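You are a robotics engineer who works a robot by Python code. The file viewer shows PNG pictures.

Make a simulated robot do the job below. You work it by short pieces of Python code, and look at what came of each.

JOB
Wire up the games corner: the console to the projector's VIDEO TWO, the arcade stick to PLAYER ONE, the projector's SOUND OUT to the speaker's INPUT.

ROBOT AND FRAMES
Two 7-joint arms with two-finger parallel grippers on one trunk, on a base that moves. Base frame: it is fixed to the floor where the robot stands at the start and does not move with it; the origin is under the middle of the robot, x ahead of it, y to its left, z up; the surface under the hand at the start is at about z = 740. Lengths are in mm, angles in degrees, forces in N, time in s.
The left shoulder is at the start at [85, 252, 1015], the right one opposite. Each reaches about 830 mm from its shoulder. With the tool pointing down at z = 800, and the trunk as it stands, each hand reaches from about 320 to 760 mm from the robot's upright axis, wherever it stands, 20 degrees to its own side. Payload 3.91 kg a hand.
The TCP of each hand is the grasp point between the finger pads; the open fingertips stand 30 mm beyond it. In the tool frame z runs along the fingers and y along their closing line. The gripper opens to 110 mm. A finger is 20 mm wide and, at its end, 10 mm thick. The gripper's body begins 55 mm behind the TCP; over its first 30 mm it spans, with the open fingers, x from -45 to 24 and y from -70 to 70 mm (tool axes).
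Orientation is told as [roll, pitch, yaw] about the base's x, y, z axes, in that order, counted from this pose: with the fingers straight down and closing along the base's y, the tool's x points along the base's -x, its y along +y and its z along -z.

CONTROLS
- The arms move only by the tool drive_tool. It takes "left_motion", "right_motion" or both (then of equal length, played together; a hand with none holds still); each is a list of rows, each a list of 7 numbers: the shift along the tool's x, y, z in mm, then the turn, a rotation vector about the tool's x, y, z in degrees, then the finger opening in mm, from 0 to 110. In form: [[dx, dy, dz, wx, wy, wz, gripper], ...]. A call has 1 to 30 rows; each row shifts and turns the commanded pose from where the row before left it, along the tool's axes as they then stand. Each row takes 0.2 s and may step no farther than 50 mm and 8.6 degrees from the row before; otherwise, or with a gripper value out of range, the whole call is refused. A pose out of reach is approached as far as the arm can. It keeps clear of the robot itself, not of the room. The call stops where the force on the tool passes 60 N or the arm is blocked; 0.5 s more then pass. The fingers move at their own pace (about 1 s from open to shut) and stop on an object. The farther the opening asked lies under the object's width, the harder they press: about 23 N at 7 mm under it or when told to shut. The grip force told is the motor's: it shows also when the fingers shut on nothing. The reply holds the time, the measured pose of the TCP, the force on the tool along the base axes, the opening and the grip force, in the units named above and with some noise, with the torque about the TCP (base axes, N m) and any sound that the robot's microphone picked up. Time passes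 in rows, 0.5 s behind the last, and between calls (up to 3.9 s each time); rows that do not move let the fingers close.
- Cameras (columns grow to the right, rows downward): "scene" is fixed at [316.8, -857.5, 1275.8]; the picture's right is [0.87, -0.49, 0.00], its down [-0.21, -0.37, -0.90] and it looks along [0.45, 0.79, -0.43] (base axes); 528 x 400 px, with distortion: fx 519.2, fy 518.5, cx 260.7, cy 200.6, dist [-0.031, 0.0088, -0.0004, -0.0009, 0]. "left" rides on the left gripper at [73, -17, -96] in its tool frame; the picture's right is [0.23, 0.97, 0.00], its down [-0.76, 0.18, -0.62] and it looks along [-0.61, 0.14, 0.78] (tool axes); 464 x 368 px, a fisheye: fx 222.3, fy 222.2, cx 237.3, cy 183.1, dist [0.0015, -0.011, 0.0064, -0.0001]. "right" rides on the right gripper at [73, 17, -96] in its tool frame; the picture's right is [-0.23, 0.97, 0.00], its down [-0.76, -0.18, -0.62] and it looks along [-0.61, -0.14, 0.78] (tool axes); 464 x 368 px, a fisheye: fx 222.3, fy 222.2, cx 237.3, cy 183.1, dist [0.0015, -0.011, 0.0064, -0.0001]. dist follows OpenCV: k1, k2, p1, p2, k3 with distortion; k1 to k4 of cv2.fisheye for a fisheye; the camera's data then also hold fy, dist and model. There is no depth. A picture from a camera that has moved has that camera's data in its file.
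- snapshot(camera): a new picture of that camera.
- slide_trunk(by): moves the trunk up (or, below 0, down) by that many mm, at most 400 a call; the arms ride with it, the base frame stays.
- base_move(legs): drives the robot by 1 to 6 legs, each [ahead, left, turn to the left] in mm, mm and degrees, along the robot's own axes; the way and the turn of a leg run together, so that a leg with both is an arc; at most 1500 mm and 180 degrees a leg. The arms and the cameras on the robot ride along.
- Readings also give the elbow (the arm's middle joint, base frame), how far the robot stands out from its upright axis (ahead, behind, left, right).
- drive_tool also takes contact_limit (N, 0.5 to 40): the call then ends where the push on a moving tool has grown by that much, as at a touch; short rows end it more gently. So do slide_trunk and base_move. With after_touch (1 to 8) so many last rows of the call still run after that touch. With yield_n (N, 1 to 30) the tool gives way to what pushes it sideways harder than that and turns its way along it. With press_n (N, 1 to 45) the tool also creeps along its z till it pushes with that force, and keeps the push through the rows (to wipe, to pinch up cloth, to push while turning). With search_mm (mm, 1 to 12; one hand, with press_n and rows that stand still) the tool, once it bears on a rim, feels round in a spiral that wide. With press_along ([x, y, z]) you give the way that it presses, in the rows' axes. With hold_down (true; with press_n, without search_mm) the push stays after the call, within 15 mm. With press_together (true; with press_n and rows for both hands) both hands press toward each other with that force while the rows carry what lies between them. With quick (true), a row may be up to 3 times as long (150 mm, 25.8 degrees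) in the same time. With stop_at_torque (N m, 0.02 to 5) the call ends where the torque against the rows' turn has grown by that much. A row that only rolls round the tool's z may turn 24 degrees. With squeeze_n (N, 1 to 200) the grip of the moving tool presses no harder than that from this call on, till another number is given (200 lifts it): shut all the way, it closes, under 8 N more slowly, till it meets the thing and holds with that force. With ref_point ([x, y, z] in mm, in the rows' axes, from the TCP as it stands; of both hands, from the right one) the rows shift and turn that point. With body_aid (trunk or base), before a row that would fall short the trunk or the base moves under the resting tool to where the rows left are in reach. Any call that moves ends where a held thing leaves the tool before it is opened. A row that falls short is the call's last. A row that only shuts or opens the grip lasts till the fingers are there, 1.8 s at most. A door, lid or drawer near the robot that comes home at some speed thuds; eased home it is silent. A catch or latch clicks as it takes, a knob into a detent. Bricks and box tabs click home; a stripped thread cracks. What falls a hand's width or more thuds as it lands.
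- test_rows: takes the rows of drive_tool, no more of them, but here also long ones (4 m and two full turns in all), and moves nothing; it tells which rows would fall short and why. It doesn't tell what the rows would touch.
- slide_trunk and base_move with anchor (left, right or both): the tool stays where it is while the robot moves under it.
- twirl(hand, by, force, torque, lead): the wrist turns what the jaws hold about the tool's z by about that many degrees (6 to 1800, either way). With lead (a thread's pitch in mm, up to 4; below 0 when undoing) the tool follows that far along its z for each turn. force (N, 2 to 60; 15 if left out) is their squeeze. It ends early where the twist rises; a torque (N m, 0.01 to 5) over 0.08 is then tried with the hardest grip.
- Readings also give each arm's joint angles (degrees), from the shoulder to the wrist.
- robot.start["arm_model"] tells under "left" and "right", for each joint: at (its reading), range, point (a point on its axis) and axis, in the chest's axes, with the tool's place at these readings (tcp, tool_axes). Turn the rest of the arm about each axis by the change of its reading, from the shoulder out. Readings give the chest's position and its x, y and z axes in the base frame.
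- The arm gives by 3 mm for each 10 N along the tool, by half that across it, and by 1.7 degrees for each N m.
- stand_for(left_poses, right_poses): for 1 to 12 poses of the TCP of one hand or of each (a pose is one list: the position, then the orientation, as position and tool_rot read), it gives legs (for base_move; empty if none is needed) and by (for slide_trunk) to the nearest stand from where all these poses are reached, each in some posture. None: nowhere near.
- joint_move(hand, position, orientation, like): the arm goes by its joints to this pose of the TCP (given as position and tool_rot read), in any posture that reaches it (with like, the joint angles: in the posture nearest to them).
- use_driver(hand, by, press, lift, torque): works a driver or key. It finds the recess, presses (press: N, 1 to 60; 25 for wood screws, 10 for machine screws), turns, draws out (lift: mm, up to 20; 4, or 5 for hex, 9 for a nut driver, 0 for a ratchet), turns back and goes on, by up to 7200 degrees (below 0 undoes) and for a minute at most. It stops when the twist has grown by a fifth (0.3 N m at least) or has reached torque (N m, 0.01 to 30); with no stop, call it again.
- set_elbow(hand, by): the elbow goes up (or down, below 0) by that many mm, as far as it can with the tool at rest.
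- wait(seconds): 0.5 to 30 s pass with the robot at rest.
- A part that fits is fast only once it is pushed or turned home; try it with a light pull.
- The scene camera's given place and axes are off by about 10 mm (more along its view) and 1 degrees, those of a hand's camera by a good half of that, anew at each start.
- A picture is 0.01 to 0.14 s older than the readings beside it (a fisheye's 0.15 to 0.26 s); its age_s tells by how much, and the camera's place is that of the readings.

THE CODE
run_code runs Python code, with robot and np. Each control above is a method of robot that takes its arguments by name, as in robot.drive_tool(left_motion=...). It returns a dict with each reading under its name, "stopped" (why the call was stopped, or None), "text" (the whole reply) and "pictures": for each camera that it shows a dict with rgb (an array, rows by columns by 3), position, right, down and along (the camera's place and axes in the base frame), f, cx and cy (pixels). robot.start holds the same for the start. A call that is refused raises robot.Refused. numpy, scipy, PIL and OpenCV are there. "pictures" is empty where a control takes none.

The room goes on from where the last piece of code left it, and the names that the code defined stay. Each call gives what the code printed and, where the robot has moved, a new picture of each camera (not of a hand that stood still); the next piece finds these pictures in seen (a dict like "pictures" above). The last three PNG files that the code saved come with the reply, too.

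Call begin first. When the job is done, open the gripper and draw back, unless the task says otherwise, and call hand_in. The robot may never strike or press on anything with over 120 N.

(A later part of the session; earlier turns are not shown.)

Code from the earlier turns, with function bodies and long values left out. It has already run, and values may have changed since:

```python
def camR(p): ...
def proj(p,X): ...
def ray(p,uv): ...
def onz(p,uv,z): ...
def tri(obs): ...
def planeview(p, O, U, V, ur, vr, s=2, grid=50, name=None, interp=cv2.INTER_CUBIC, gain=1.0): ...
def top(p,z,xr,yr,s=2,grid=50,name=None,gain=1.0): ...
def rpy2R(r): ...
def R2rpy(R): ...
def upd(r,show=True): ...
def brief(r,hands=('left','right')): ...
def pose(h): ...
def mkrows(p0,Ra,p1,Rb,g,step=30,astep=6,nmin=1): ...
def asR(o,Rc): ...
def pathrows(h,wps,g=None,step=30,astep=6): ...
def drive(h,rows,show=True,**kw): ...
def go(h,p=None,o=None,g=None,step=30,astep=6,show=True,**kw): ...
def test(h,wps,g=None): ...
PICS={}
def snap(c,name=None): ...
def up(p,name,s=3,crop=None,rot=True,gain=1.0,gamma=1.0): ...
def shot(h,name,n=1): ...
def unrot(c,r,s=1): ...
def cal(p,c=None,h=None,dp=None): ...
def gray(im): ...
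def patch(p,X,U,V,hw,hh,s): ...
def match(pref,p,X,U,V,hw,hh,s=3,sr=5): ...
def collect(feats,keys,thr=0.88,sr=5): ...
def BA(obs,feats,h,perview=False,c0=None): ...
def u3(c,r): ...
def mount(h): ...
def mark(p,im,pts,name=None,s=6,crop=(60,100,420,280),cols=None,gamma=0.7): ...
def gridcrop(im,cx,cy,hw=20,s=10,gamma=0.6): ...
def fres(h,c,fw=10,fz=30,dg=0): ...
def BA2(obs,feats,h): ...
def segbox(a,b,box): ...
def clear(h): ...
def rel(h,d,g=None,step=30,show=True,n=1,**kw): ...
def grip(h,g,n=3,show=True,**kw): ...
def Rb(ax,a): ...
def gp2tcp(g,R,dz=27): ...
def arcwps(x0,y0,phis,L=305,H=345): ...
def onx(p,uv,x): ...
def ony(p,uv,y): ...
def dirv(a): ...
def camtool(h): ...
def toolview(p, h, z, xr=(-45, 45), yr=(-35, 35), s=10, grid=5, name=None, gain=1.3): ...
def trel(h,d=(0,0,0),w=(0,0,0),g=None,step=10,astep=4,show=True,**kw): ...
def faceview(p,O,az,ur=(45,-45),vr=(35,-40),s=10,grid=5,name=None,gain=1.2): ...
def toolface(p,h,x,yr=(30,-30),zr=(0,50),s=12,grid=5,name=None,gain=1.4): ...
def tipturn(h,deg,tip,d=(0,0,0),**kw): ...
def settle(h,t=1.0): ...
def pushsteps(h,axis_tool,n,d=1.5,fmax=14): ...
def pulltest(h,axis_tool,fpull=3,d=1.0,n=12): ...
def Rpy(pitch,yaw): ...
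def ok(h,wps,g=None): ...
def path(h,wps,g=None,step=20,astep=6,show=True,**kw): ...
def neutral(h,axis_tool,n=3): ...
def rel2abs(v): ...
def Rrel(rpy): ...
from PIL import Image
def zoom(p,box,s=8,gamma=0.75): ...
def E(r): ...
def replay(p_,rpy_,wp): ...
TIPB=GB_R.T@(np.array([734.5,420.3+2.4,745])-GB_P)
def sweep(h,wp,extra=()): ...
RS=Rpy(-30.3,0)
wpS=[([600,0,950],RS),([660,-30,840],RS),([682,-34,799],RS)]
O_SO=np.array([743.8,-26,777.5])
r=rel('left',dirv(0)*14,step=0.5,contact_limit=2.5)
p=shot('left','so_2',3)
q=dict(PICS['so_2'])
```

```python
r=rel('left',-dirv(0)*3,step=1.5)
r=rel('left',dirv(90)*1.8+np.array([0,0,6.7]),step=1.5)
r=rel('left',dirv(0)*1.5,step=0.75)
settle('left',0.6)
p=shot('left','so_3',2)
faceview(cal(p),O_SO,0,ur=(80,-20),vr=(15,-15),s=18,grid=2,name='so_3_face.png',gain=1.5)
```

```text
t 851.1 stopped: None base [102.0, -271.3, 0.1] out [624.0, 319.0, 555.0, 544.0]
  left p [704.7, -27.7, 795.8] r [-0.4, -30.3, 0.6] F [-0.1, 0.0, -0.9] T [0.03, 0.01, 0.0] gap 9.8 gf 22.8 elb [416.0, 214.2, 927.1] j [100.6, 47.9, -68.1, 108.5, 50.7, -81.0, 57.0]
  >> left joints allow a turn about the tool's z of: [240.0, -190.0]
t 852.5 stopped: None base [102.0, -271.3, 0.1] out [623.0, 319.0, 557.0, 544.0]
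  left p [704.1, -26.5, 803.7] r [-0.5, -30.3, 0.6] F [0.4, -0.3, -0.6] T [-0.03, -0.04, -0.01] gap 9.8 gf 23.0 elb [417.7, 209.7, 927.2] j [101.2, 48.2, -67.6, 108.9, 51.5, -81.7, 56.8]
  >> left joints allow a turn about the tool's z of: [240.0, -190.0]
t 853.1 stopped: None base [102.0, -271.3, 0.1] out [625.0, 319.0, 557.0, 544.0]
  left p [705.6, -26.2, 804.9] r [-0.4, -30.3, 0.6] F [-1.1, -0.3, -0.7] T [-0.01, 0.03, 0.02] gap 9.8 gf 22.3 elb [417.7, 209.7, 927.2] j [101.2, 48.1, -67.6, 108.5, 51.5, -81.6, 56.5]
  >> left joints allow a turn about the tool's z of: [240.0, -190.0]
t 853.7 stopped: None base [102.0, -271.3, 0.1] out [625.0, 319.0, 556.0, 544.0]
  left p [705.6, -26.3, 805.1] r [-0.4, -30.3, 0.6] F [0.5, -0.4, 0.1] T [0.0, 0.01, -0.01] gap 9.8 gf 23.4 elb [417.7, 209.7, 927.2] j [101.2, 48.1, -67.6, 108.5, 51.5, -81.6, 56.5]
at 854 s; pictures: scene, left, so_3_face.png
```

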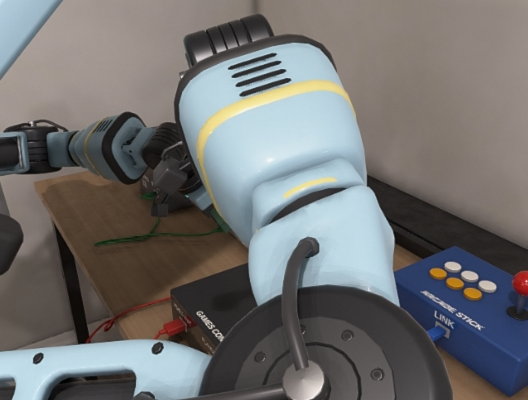

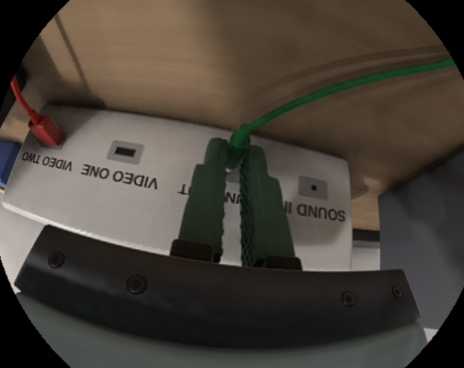

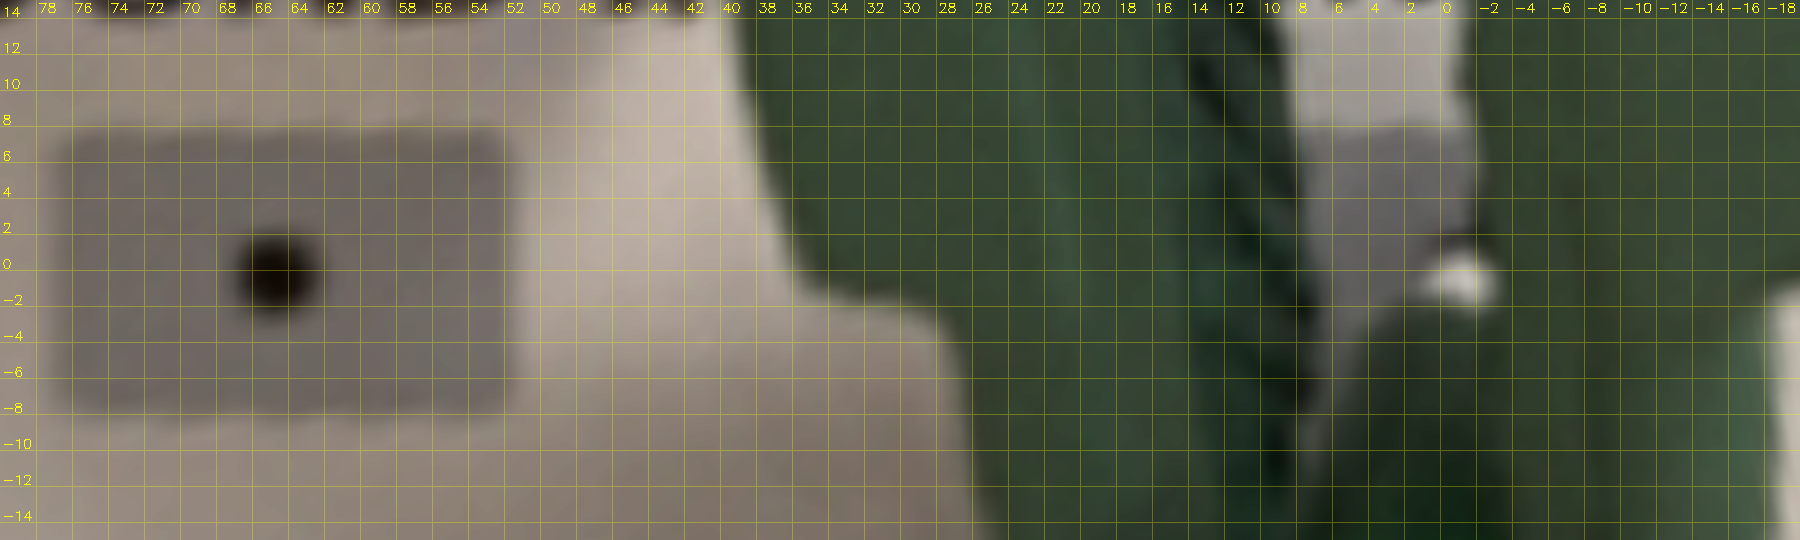

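```python
r=rel('left',[0,-0.4,-0.5],step=1)
r=rel('left',dirv(0)*8,step=0.5,contact_limit=3)
settle('left',0.6)
p=shot('left','so_4',2)
faceview(cal(p),O_SO,0,ur=(80,-20),vr=(15,-15),s=18,grid=2,name='so_4_face.png',gain=1.5)
```

```text
t 854.0 stopped: None base [102.0, -271.3, 0.1] out [625.0, 319.0, 557.0, 544.0]
  left p [705.6, -26.3, 805.1] r [-0.4, -30.3, 0.6] F [-0.3, 0.3, -1.0] T [-0.03, 0.03, 0.01] gap 9.8 gf 23.2 elb [417.7, 209.7, 927.2] j [101.2, 48.1, -67.6, 108.5, 51.5, -81.6, 56.5]
  >> left joints allow a turn about the tool's z of: [240.0, -190.0]
t 856.1 stopped: stopped in row 8 (left hand): the force on the tool changed by as much as was asked; the commanded pose now lies on the row's line, as far along as the tool got base [102.0, -271.3, 0.1] out [628.0, 319.0, 555.0, 544.0]
  left p [708.9, -26.0, 804.3] r [-0.4, -30.3, 0.6] F [-0.9, 0.2, 0.4] T [0.03, -0.01, -0.04] gap 9.8 gf 23.1 elb [416.6, 210.0, 927.0] j [101.3, 47.6, -67.6, 107.7, 51.5, -81.4, 56.2]
  >> left joints allow a turn about the tool's z of: [240.0, -190.0]
  >> stopped in row 8 (left hand): the force on the tool changed by as much as was asked; the commanded pose now lies on the row's line, as far along as the tool got
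t 856.8 stopped: None base [102.0, -271.3, 0.1] out [628.0, 319.0, 555.0, 544.0]
  left p [708.9, -25.8, 804.4] r [-0.4, -30.3, 0.6] F [-0.3, -0.6, 0.7] T [0.0, -0.01, -0.02] gap 9.8 gf 23.2 elb [416.6, 210.0, 927.0] j [101.3, 47.6, -67.6, 107.7, 51.5, -81.4, 56.2]
at 857 s; pictures: scene, left, so_4_face.png
```

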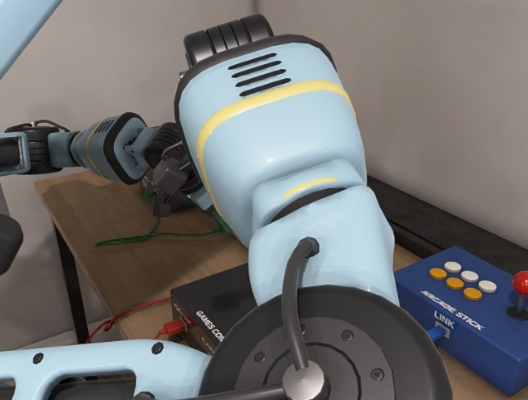

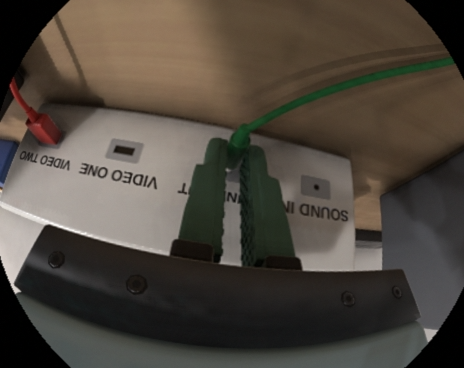

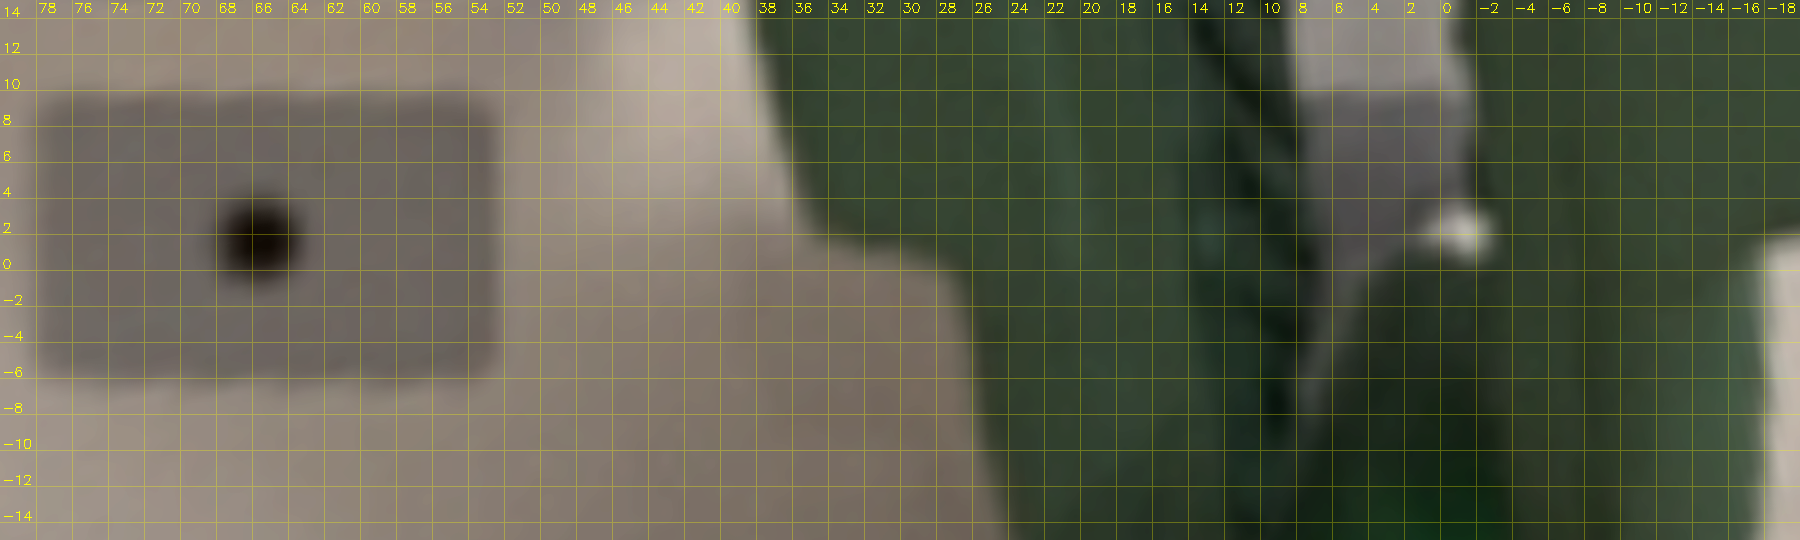

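```python
P,R=pose('left'); AXA=R.T@dirv(0.2); print(AXA)
r=pushsteps('left',AXA,8,1.0,7.5)
print(pose('left')[0])
p=shot('left','so_5',2)
faceview(cal(p),O_SO,0,ur=(80,-20),vr=(15,-15),s=18,grid=2,name='so_5_face.png',gain=1.5)
```

```text
[-0.86 -0.    0.5 ]
0 trav 0.5 Fax 0.9 F [-0.9  1.3 -0.2] T [0.01, 0.01, 0.02] gap 9.8 []
1 trav 1.0 Fax 1.7 F [-1.7  2.1  0. ] T [0.02, 0.04, 0.07] gap 9.8 []
2 trav 2.5 Fax 2.5 F [-2.5 -0.4  1.4] T [-0.01, -0.01, 0.0] gap 9.8 []
3 trav 2.8 Fax 3.7 F [-3.7 -0.2  2. ] T [-0.03, -0.01, 0.0] gap 9.8 []
4 trav 3.4 Fax 2.8 F [-2.8  0.3  1.7] T [-0.01, 0.02, 0.0] gap 9.8 []
5 trav 3.4 Fax 2.2 F [-2.2  0.   1.5] T [0.0, -0.01, 0.01] gap 9.8 []
6 trav 5.4 Fax 2.1 F [-2.1  1.5  1.8] T [-0.01, 0.0, -0.02] gap 9.8 []
7 trav 6.1 Fax 6.2 F [-6.2  0.5  1.9] T [-0.01, 0.04, 0.01] gap 9.8 []
[715.  -26.4 803.5]
at 866 s; pictures: scene, left, so_5_face.png
```

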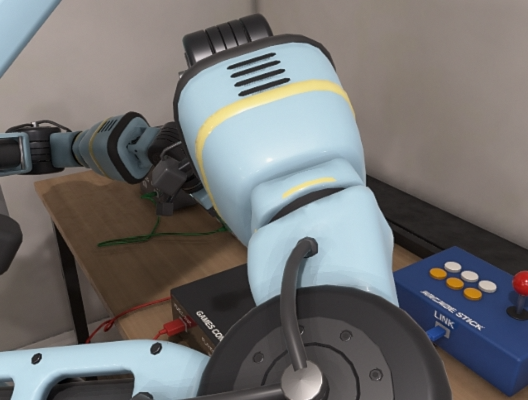

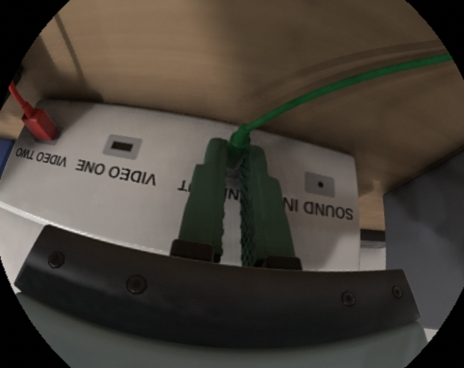

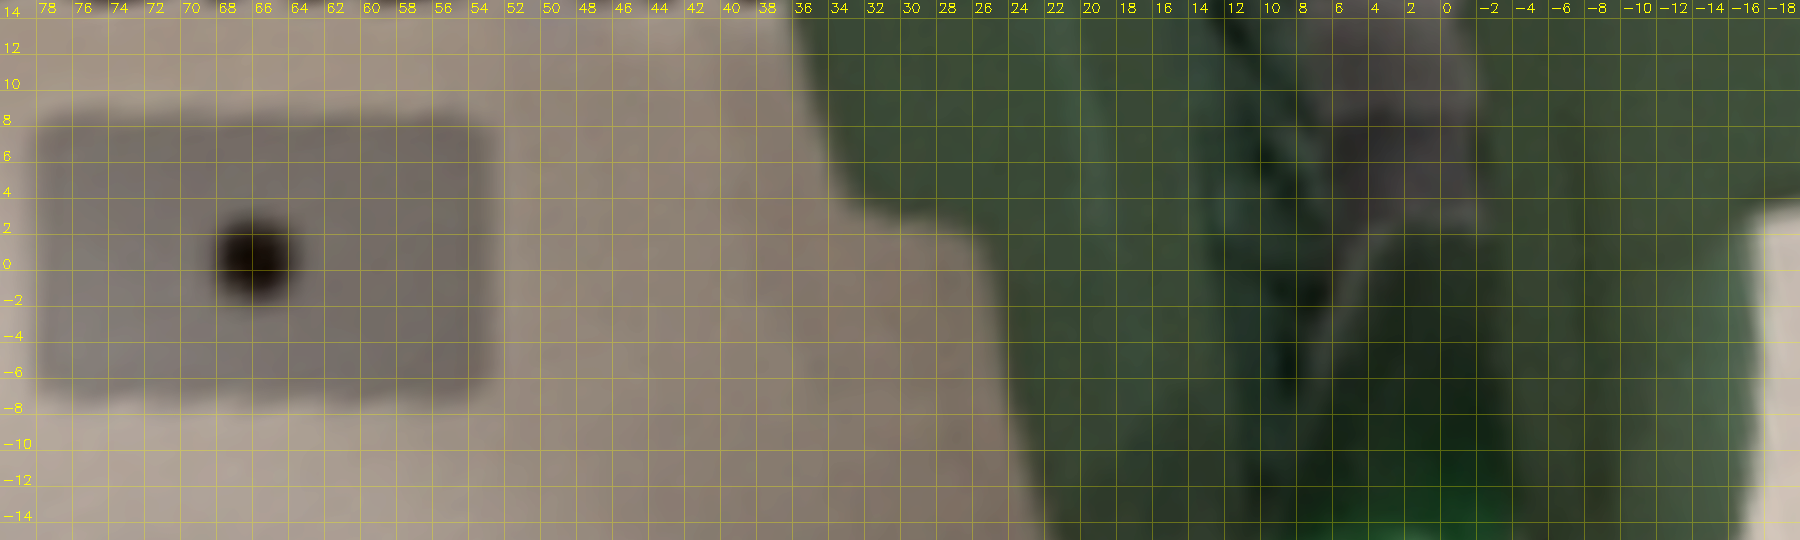

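```python
r=rel('left',[0,0,0.5],step=1)
r=pushsteps('left',AXA,12,1.0,12.5)
print(pose('left')[0])
p=shot('left','so_6',2)
faceview(cal(p),O_SO,0,ur=(80,-20),vr=(15,-15),s=18,grid=2,name='so_6_face.png',gain=1.8)
```

```text
t 865.8 stopped: None base [102.0, -271.3, 0.1] out [634.0, 319.0, 552.0, 544.0]
  left p [715.0, -26.4, 803.5] r [-0.4, -30.2, 0.5] F [-5.5, 0.2, 1.5] T [0.01, 0.05, 0.02] gap 9.8 gf 23.0 elb [421.9, 206.9, 927.1] j [101.5, 46.9, -67.5, 106.0, 51.7, -81.2, 55.2]
  >> left joints allow a turn about the tool's z of: [240.0, -190.0]
0 trav 0.0 Fax 6.1 F [-6.1  1.2  1.2] T [0.04, 0.08, 0.03] gap 9.8 []
1 trav -0.0 Fax 8.6 F [-8.6  1.   2.4] T [-0.02, 0.14, -0.02] gap 9.8 []
2 trav 0.3 Fax 9.3 F [-9.3 -0.7  2.5] T [0.0, 0.15, 0.0] gap 9.8 []
3 trav 1.9 Fax 9.7 F [-9.7  1.3  2.1] T [0.03, 0.17, 0.04] gap 9.8 []
4 trav 2.2 Fax 11.3 F [-11.3   1.    3.2] T [0.03, 0.18, 0.04] gap 9.8 []
5 trav 3.5 Fax 9.2 F [-9.2  1.1  4.3] T [0.06, 0.07, 0.07] gap 9.8 []
6 trav 5.1 Fax 9.5 F [-9.5  2.1  4.1] T [0.04, 0.09, 0.02] gap 9.8 ['heard: snap']
7 trav 5.3 Fax 9.1 F [-9.1  1.1  4.7] T [0.02, 0.11, 0.01] gap 9.8 []
8 trav 5.4 Fax 13.2 F [-13.2   1.9   4.8] T [0.04, 0.15, 0.02] gap 9.8 []
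[720.4 -25.9 802.9]
at 876 s; pictures: scene, left, so_6_face.png
```

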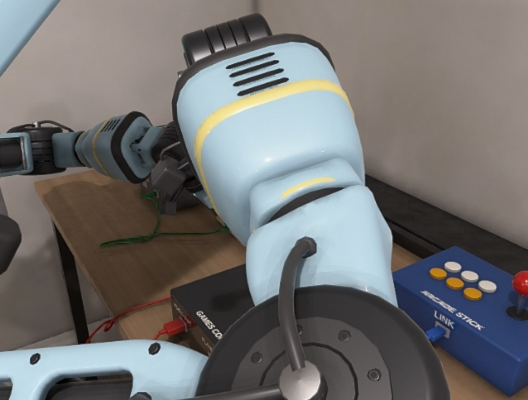

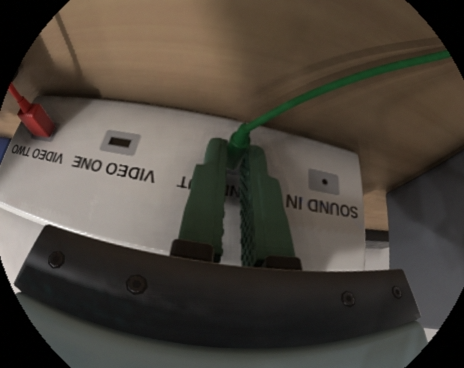

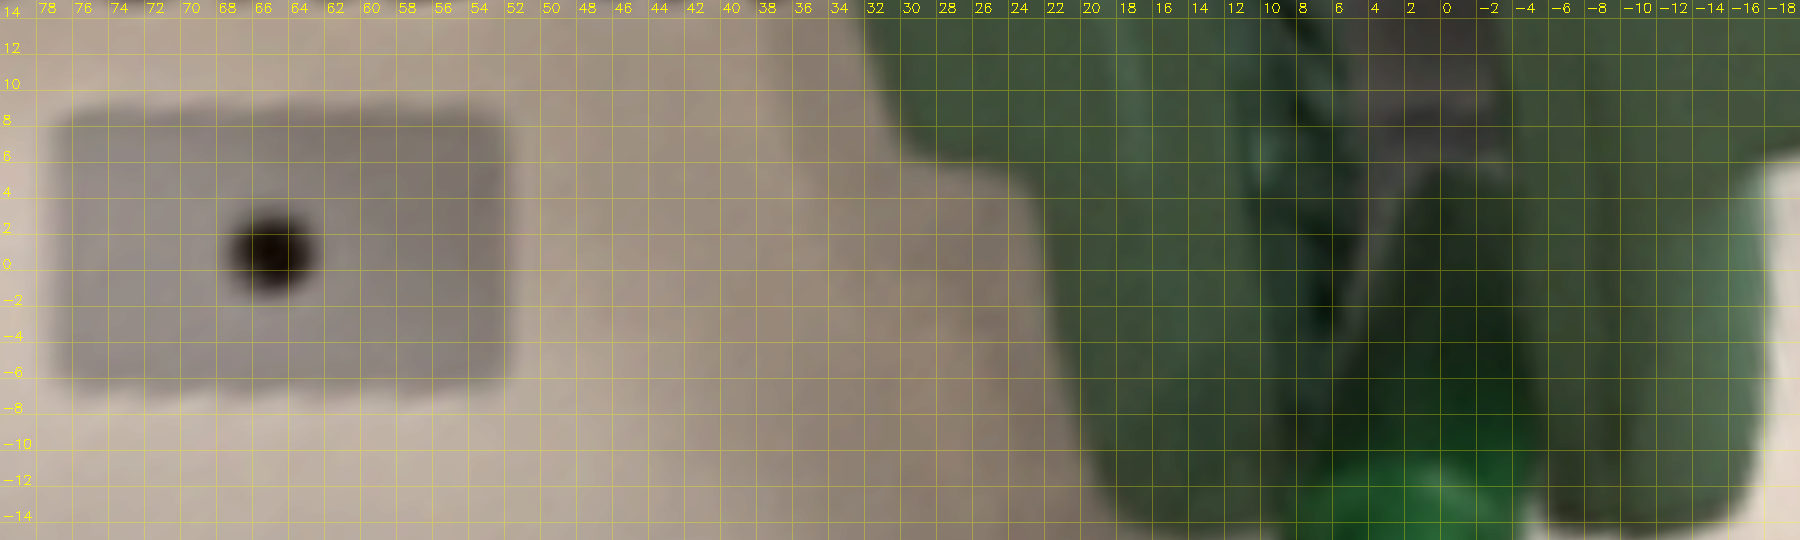

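```python
r=rel('left',[0,0.2,0.6],step=1)
r=pulltest('left',AXA,2.5,1.0,12)
neutral('left',AXA)
settle('left',0.6)
```

```text
t 876.0 stopped: None base [102.0, -271.3, 0.1] out [640.0, 320.0, 549.0, 544.0]
  left p [720.4, -25.8, 803.0] r [-0.3, -29.8, 0.4] F [-13.2, 0.8, 3.2] T [0.05, 0.18, -0.02] gap 9.8 gf 22.8 elb [424.7, 201.9, 929.4] j [101.7, 46.1, -67.4, 104.3, 52.0, -81.1, 54.1]
  >> left joints allow a turn about the tool's z of: [240.0, -190.0]
0 trav 0.1 Fax 12.2 F [-12.2   2.1   2.6] []
1 trav 0.0 Fax 9.1 F [-9.1  0.2  2. ] []
2 trav 0.0 Fax 6.4 F [-6.4  0.9  2. ] []
3 trav -0.1 Fax 5.0 F [-5.  -0.9  2.7] []
4 trav -0.2 Fax 0.5 F [-0.5  0.2  2.4] []
5 trav -0.2 Fax -3.8 F [ 3.8 -0.3  1.9] []
axial -2.810851150140123
t 886.5 stopped: None base [102.0, -271.3, 0.1] out [640.0, 319.0, 549.0, 544.0]
  left p [720.3, -25.8, 802.8] r [-0.3, -30.0, 0.3] F [-2.4, 0.7, 3.3] T [0.0, -0.02, 0.02] gap 9.8 gf 23.0 elb [421.9, 202.5, 927.5] j [101.6, 46.2, -67.3, 104.6, 51.6, -81.1, 54.3]
at 887 s; pictures: scene
```

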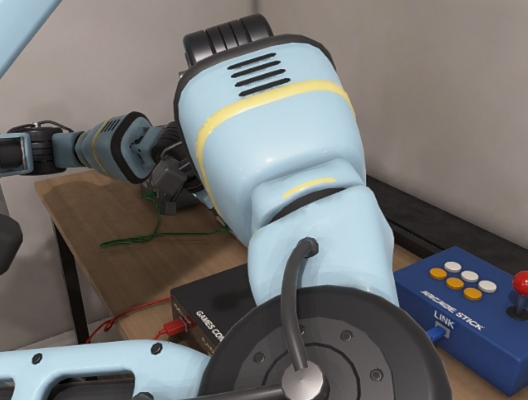

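```python
grip('left',26,3)
r=trel('left',[0,0,-45],step=6)
settle('left',0.8)
p=shot('left','so_seat',2)
up(p,'so_seat_up.png',3,gamma=0.9)
wp=[([640,20,900],Rpy(-20,0)),([640,80,990],Rpy(0,0))]
sweep('left',wp)
r=path('left',wp,g=100,step=18)
settle('left',1.0); clear('left')
p=shot('left','fin_1',2)
up(p,'fin_1_up.png',3,gamma=0.8)
```

```text
t 887.9 stopped: None base [102.0, -271.3, 0.1] out [640.0, 319.0, 549.0, 544.0]
  left p [720.2, -25.8, 802.8] r [-0.2, -29.9, 0.4] F [0.4, -0.2, -0.1] T [0.01, 0.02, -0.01] gap 25.8 gf 0.2 elb [421.7, 207.0, 929.4] j [101.6, 46.2, -67.3, 104.8, 51.6, -81.2, 54.4]
  >> left joints allow a turn about the tool's z of: [240.0, -190.0]
t 890.0 stopped: None base [102.0, -271.3, 0.1] out [617.0, 319.0, 558.0, 544.0]
  left p [698.3, -25.0, 840.8] r [-0.2, -29.9, 0.4] F [-1.1, -0.3, -0.2] T [-0.03, 0.04, 0.0] gap 25.8 gf 0.2 elb [419.3, 212.9, 938.1] j [103.8, 48.3, -64.8, 110.7, 54.7, -86.5, 56.1]
  >> left joints allow a turn about the tool's z of: [240.0, -150.0]
t 890.8 stopped: None base [102.0, -271.3, 0.1] out [618.0, 319.0, 558.0, 544.0]
  left p [698.5, -25.3, 840.8] r [-0.2, -30.1, 0.4] F [0.1, 0.0, -0.6] T [0.0, 0.02, 0.02] gap 25.8 gf 0.1 elb [419.3, 212.9, 938.1] j [103.8, 48.3, -64.8, 110.6, 54.7, -86.5, 56.1]
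ymax 155 {'projector': (29, (-10, 20, 30), array([690., -19., 849.]))}
t 893.9 stopped: None base [102.1, -271.3, 0.1] out [587.0, 318.0, 579.0, 544.0]
  left p [639.3, 79.8, 990.4] r [0.1, -0.2, -0.3] F [0.7, 0.4, 0.8] T [0.04, 0.0, -0.02] gap 99.8 gf 0.1 elb [402.7, 235.3, 1060.6] j [134.6, 54.5, -75.6, 91.9, 96.8, -112.0, 39.1]
  >> left joints allow a turn about the tool's z of: [210.0, -130.0]
t 894.9 stopped: None base [102.0, -271.3, 0.1] out [587.0, 319.0, 579.0, 544.0]
  left p [639.0, 79.8, 990.2] r [0.0, 0.1, -0.3] F [-0.8, 0.1, -0.2] T [0.02, 0.0, -0.02] gap 99.8 gf 0.0 elb [400.5, 236.4, 1061.4] j [134.6, 54.4, -75.6, 91.8, 96.8, -112.1, 39.0]
 wrist [ 639.33   79.8  1180.2 ] elbow [ 400.5  236.4 1061.4] cam [ 566.08   63.18 1086.33] forearm dist {'speaker': 243, 'projector': 349, 'console': 465, 'stick': 602, 'card': 795} chest [173.0, -270.6, 1029.0]
at 895 s; pictures: scene, left, so_seat_up.png, fin_1_up.png
```

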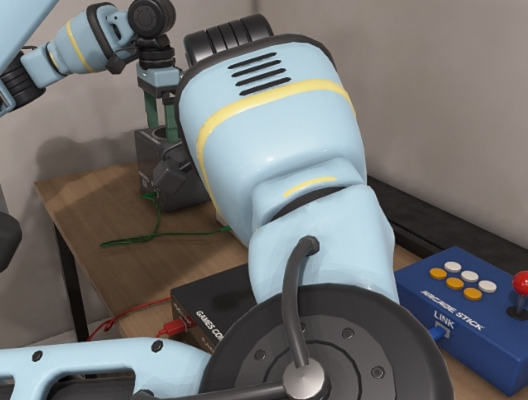

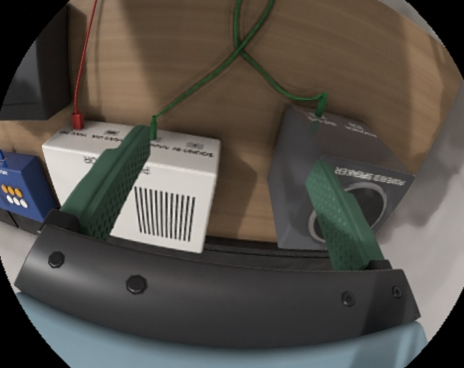

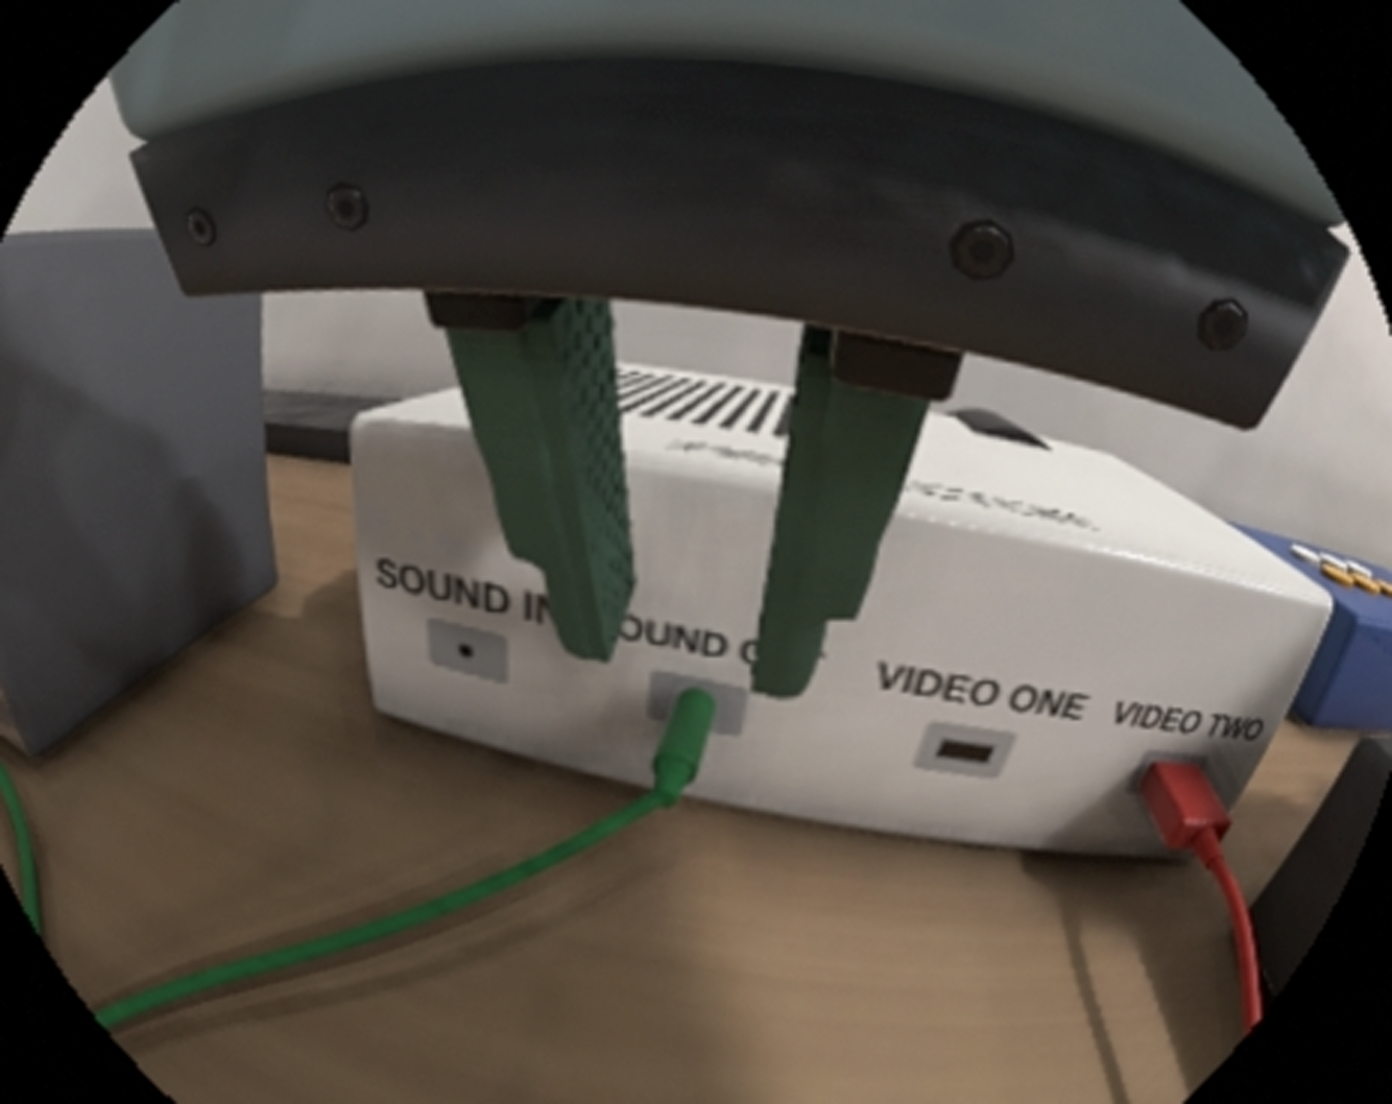

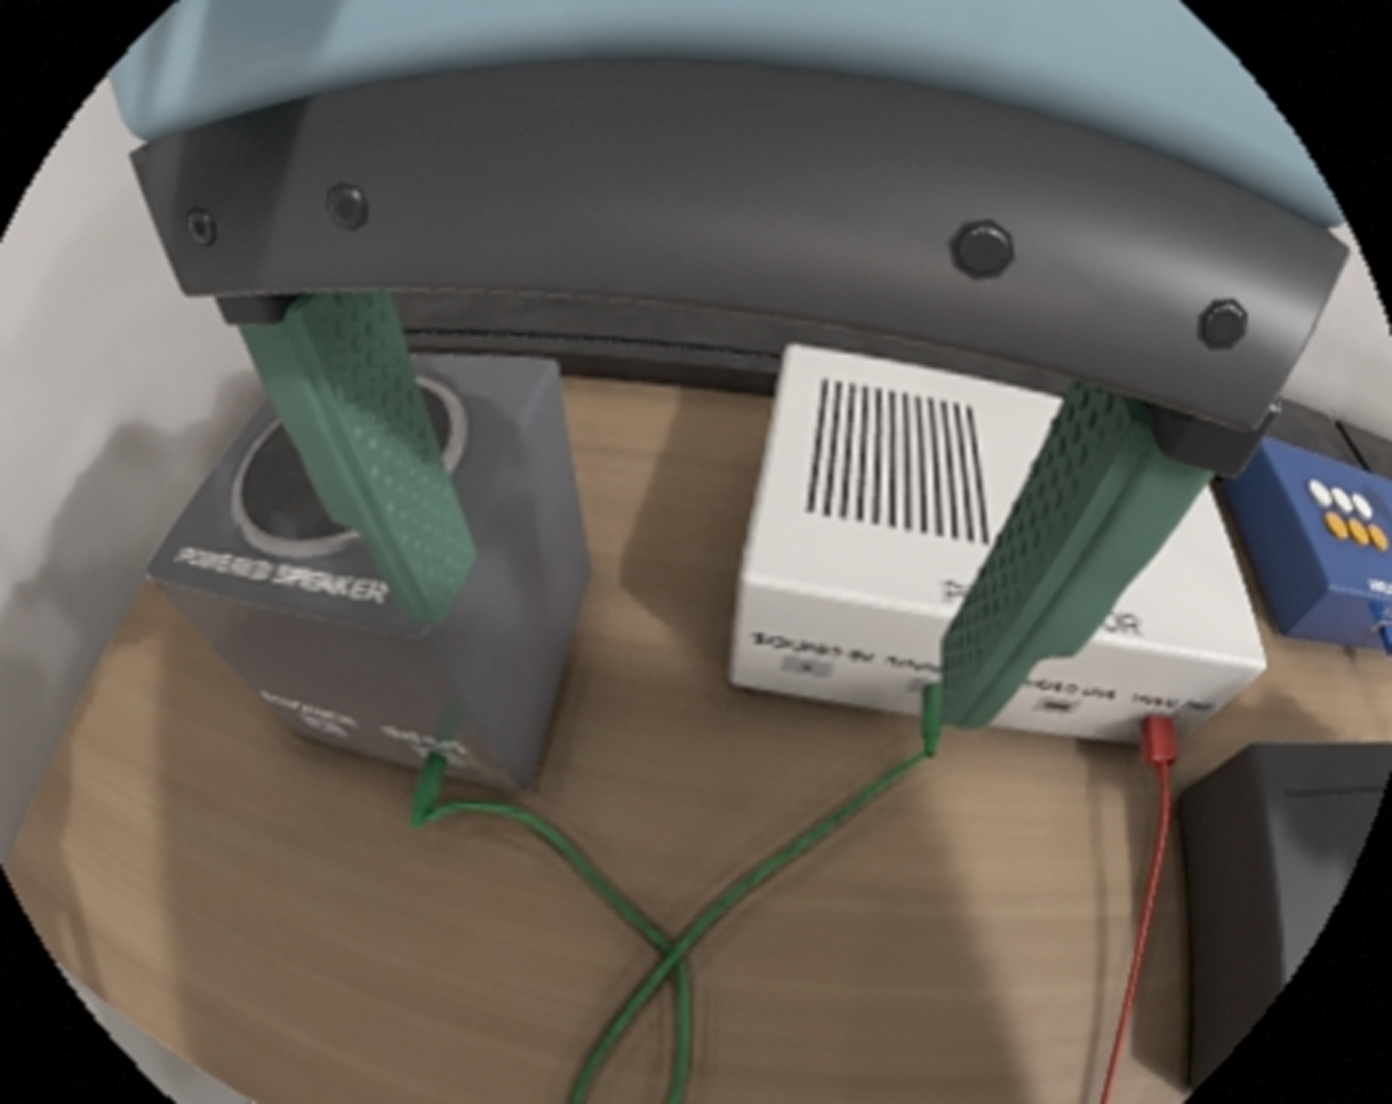

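```python
r=path('left',[([580,100,1040],Rpy(-15,0))],g=100,step=18)
wp=[([770,-480,930],Rpy(-5,0))]
sweep('right',wp); print(ok('right',wp))
r=path('right',wp,g=90,step=18); clear('right')
settle('right',1.0)
p=shot('right','fin_link',3)
up(p,'fin_link_up.png',3,gamma=0.8)
wp=[([620,-380,990],Rpy(-5,0)),([490,-310,900],Rpy(0,3))]
sweep('right',wp)
r=path('right',wp,g=100,step=18); clear('right')
settle('right',1.0)
p=shot('right','fin_con',3)
up(p,'fin_con_up.png',3,gamma=0.7)
```

```text
t 896.3 stopped: None base [102.0, -271.3, 0.1] out [504.0, 319.0, 621.0, 544.0]
  left p [579.9, 100.7, 1040.2] r [0.0, -15.1, 0.2] F [0.6, 0.2, 0.2] T [0.03, 0.01, -0.01] gap 99.8 gf 0.0 elb [332.0, 278.4, 1072.5] j [142.7, 67.6, -73.6, 109.9, 97.7, -107.5, 43.7]
  >> left joints allow a turn about the tool's z of: [210.0, -130.0]
ymax -393 {}
True
t 899.0 stopped: None base [102.1, -271.3, 0.1] out [705.0, 319.0, 621.0, 445.0]
  right p [769.7, -479.8, 930.8] r [-0.2, -5.0, 0.0] F [0.4, -0.6, 0.7] T [-0.04, -0.02, 0.01] gap 90.0 gf 0.1 elb [495.4, -642.1, 1059.3] j [132.3, 26.6, -84.2, 64.5, -91.2, 97.3, -142.0]
  >> right joints allow a turn about the tool's z of: [310.0, -30.0]
 wrist [ 753.14 -479.14 1120.08] elbow [ 495.4 -642.1 1059.3] cam [ 688.62 -462.47 1020.01] forearm dist {'speaker': 677, 'projector': 386, 'console': 285, 'stick': 320, 'card': 229} chest [173.9, -269.8, 1026.8]
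t 900.0 stopped: None base [102.0, -271.3, 0.1] out [704.0, 319.0, 621.0, 446.0]
  right p [769.2, -480.1, 931.3] r [-0.2, -5.2, 0.0] F [-1.2, -0.7, -0.4] T [0.0, -0.03, 0.05] gap 90.0 gf 0.2 elb [498.1, -641.3, 1058.2] j [132.3, 26.7, -84.2, 64.8, -91.3, 97.2, -141.9]
ymax -232 {'console': (62, (-10, -20, 30), array([ 490., -310.,  900.]))}
t 904.7 stopped: None base [102.0, -271.3, 0.1] out [504.0, 319.0, 621.0, 405.0]
  right p [491.0, -308.8, 900.3] r [0.0, 0.1, 2.9] F [0.3, 0.2, 1.1] T [0.01, 0.0, 0.0] gap 100.0 gf 0.1 elb [502.1, -615.0, 1077.2] j [135.8, 21.8, -87.1, 119.4, -77.6, 91.0, -84.9]
  >> right joints allow a turn about the tool's z of: [270.0, -90.0]
 wrist [ 491.33 -308.78 1090.3 ] elbow [ 502.1 -615.  1077.2] cam [ 417.4  -295.51  996.43] forearm dist {'speaker': 529, 'projector': 366, 'console': 271, 'stick': 436, 'card': 337} chest [173.9, -269.9, 1027.8]
t 905.7 stopped: None base [102.0, -271.3, 0.1] out [505.0, 319.0, 621.0, 405.0]
  right p [491.2, -308.9, 900.5] r [0.1, 0.2, 3.0] F [-0.4, -0.3, 0.6] T [-0.02, 0.02, -0.01] gap 100.0 gf 0.0 elb [502.1, -615.0, 1077.2] j [135.8, 21.9, -87.1, 119.3, -77.6, 90.9, -85.0]
at 906 s; pictures: scene, right, left, fin_link_up.png, fin_con_up.png
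```

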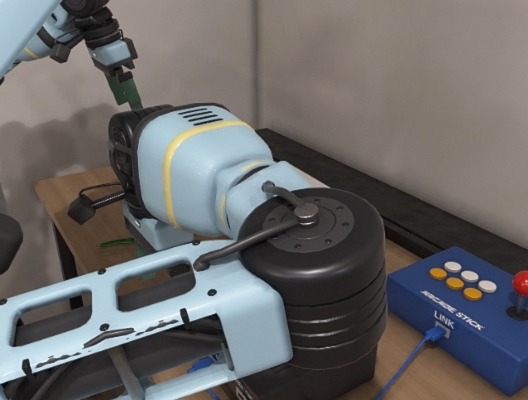

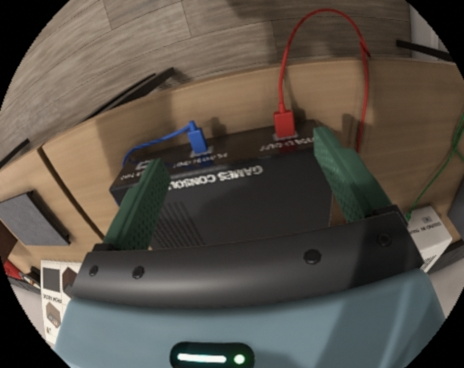

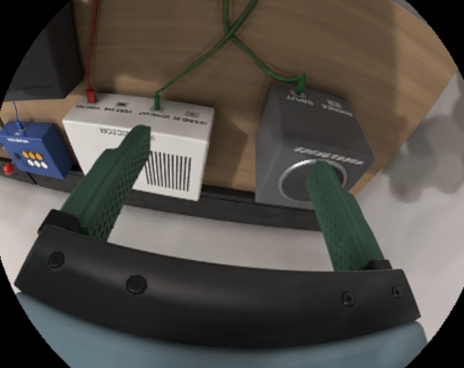

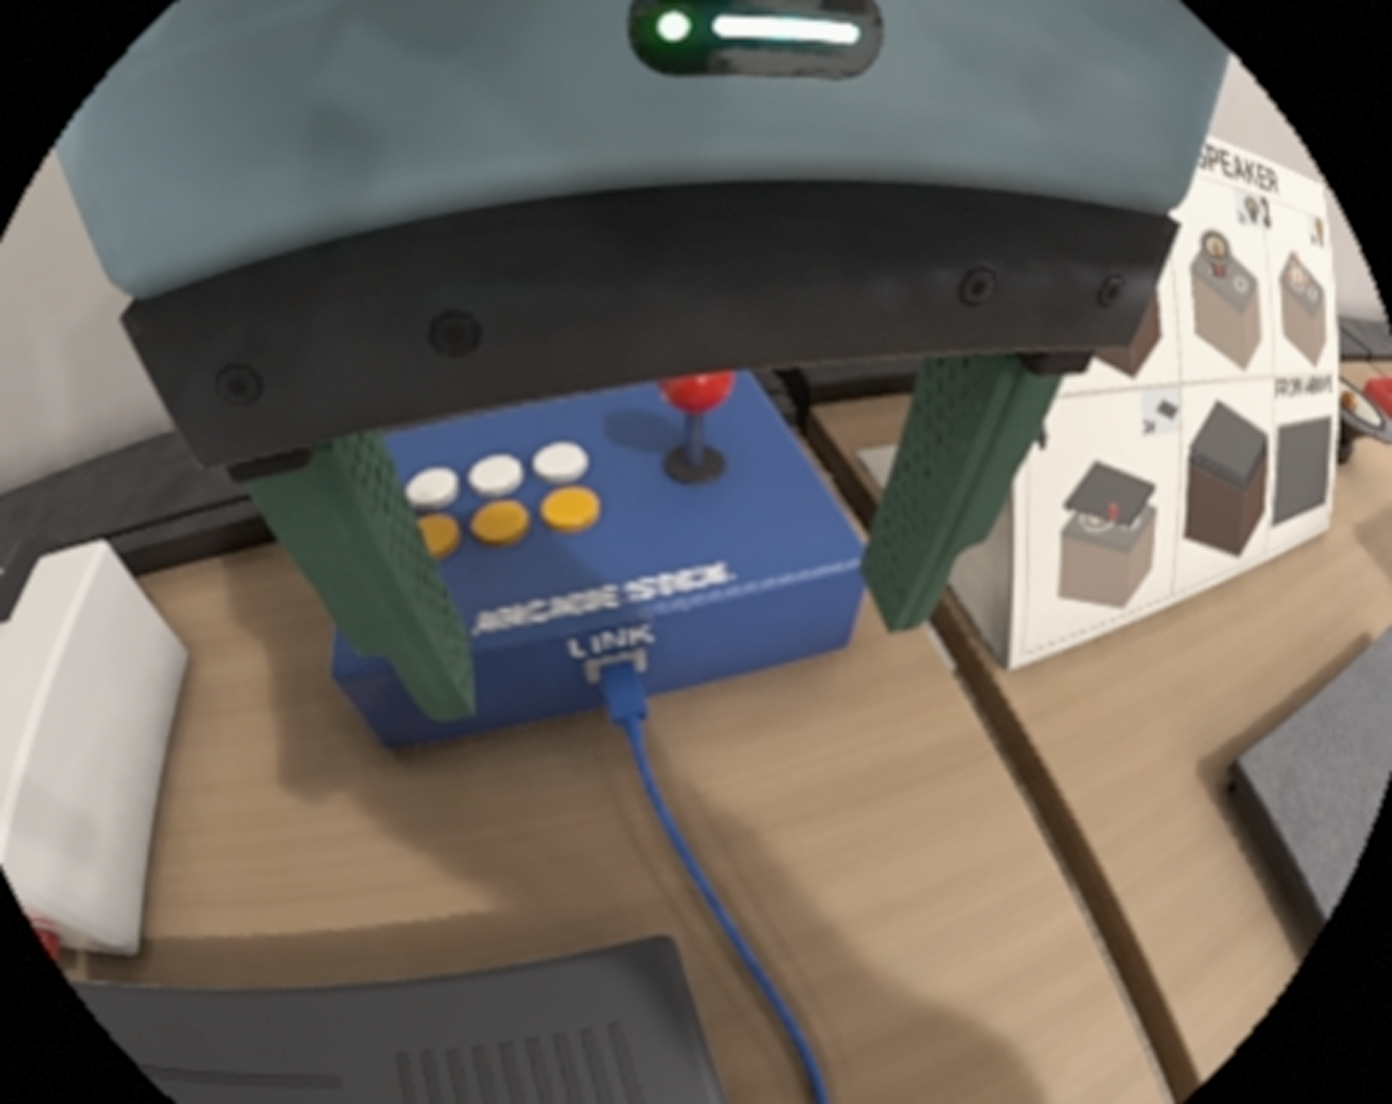

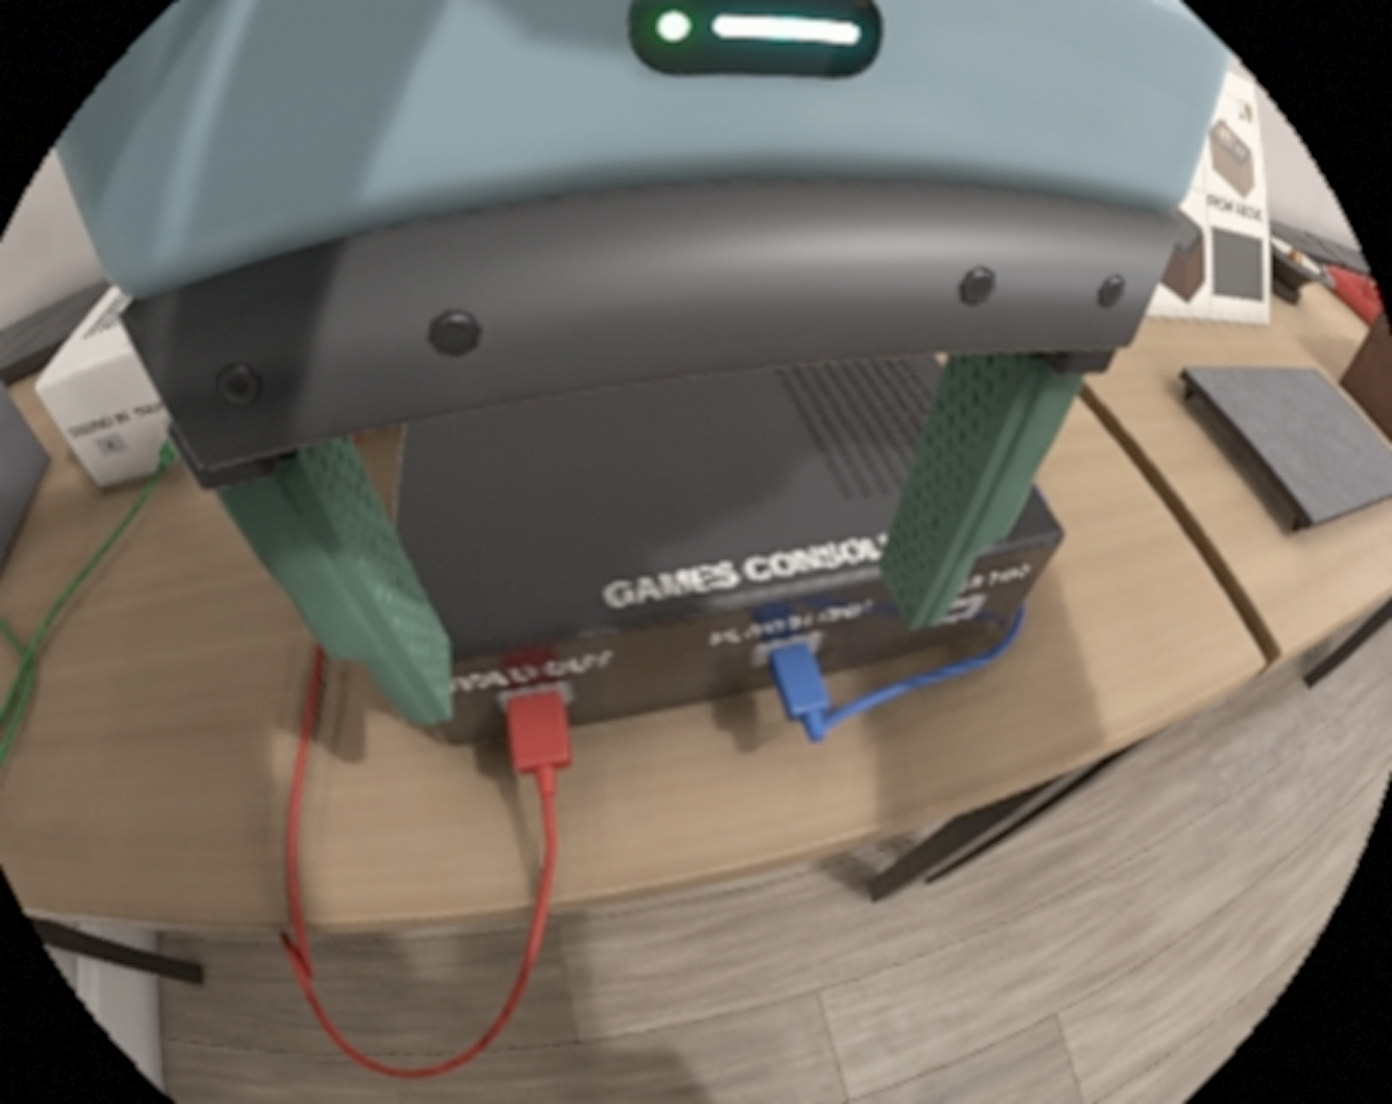

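```python
r=path('right',[([500,-400,1030],Rpy(-10,0))],g=100,step=18)
r=robot.base_move(legs=[[-110,100,0]],contact_limit=10); upd(r)
settle('right',1.0)
p=shot('scene','fin_scene',3)
s0=robot.start['pictures']['scene']
a=Image.fromarray(s0['rgb']).resize((528*3,400*3),Image.BICUBIC); a.save('scene_start.png')
b=Image.fromarray(p['rgb']).resize((528*3,400*3),Image.BICUBIC); b.save('scene_now.png')
```

```text
t 907.9 stopped: None base [102.0, -271.3, 0.1] out [505.0, 319.0, 621.0, 499.0]
  right p [499.3, -400.8, 1030.6] r [0.1, -10.1, 0.2] F [-0.5, 0.3, 0.4] T [-0.03, 0.0, -0.01] gap 100.0 gf 0.0 elb [447.3, -698.3, 1133.1] j [148.7, 37.0, -75.9, 122.3, -68.4, 102.4, -91.0]
  >> right joints allow a turn about the tool's z of: [270.0, -80.0]
t 911.3 stopped: None base [-4.3, -170.3, 0.2] out [505.0, 319.0, 621.0, 498.0]
  left p [470.9, 201.4, 1040.2] r [0.0, -14.9, 0.2] F [0.3, -0.3, 0.1] T [0.02, 0.0, 0.04] gap 99.8 gf 0.0 elb [219.0, 378.4, 1070.6] j [143.7, 67.6, -74.5, 109.7, 98.0, -107.4, 43.6]
  right p [389.9, -300.0, 1029.3] r [0.1, -10.0, 0.2] F [0.2, -0.1, -0.3] T [0.01, 0.0, 0.02] gap 100.0 gf 0.1 elb [338.0, -598.8, 1133.3] j [148.7, 37.0, -75.9, 122.3, -68.4, 102.4, -91.0]
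t 912.3 stopped: None base [-4.2, -170.4, 0.2] out [505.0, 319.0, 621.0, 498.0]
  right p [389.6, -300.4, 1029.5] r [0.1, -10.1, 0.2] F [0.1, -0.9, 0.4] T [0.0, -0.03, 0.0] gap 100.0 gf 0.0 elb [338.0, -598.8, 1133.3] j [148.7, 37.0, -75.9, 122.2, -68.4, 102.4, -91.0]
at 912 s; pictures: scene, right, left, scene_start.png, scene_now.png
```

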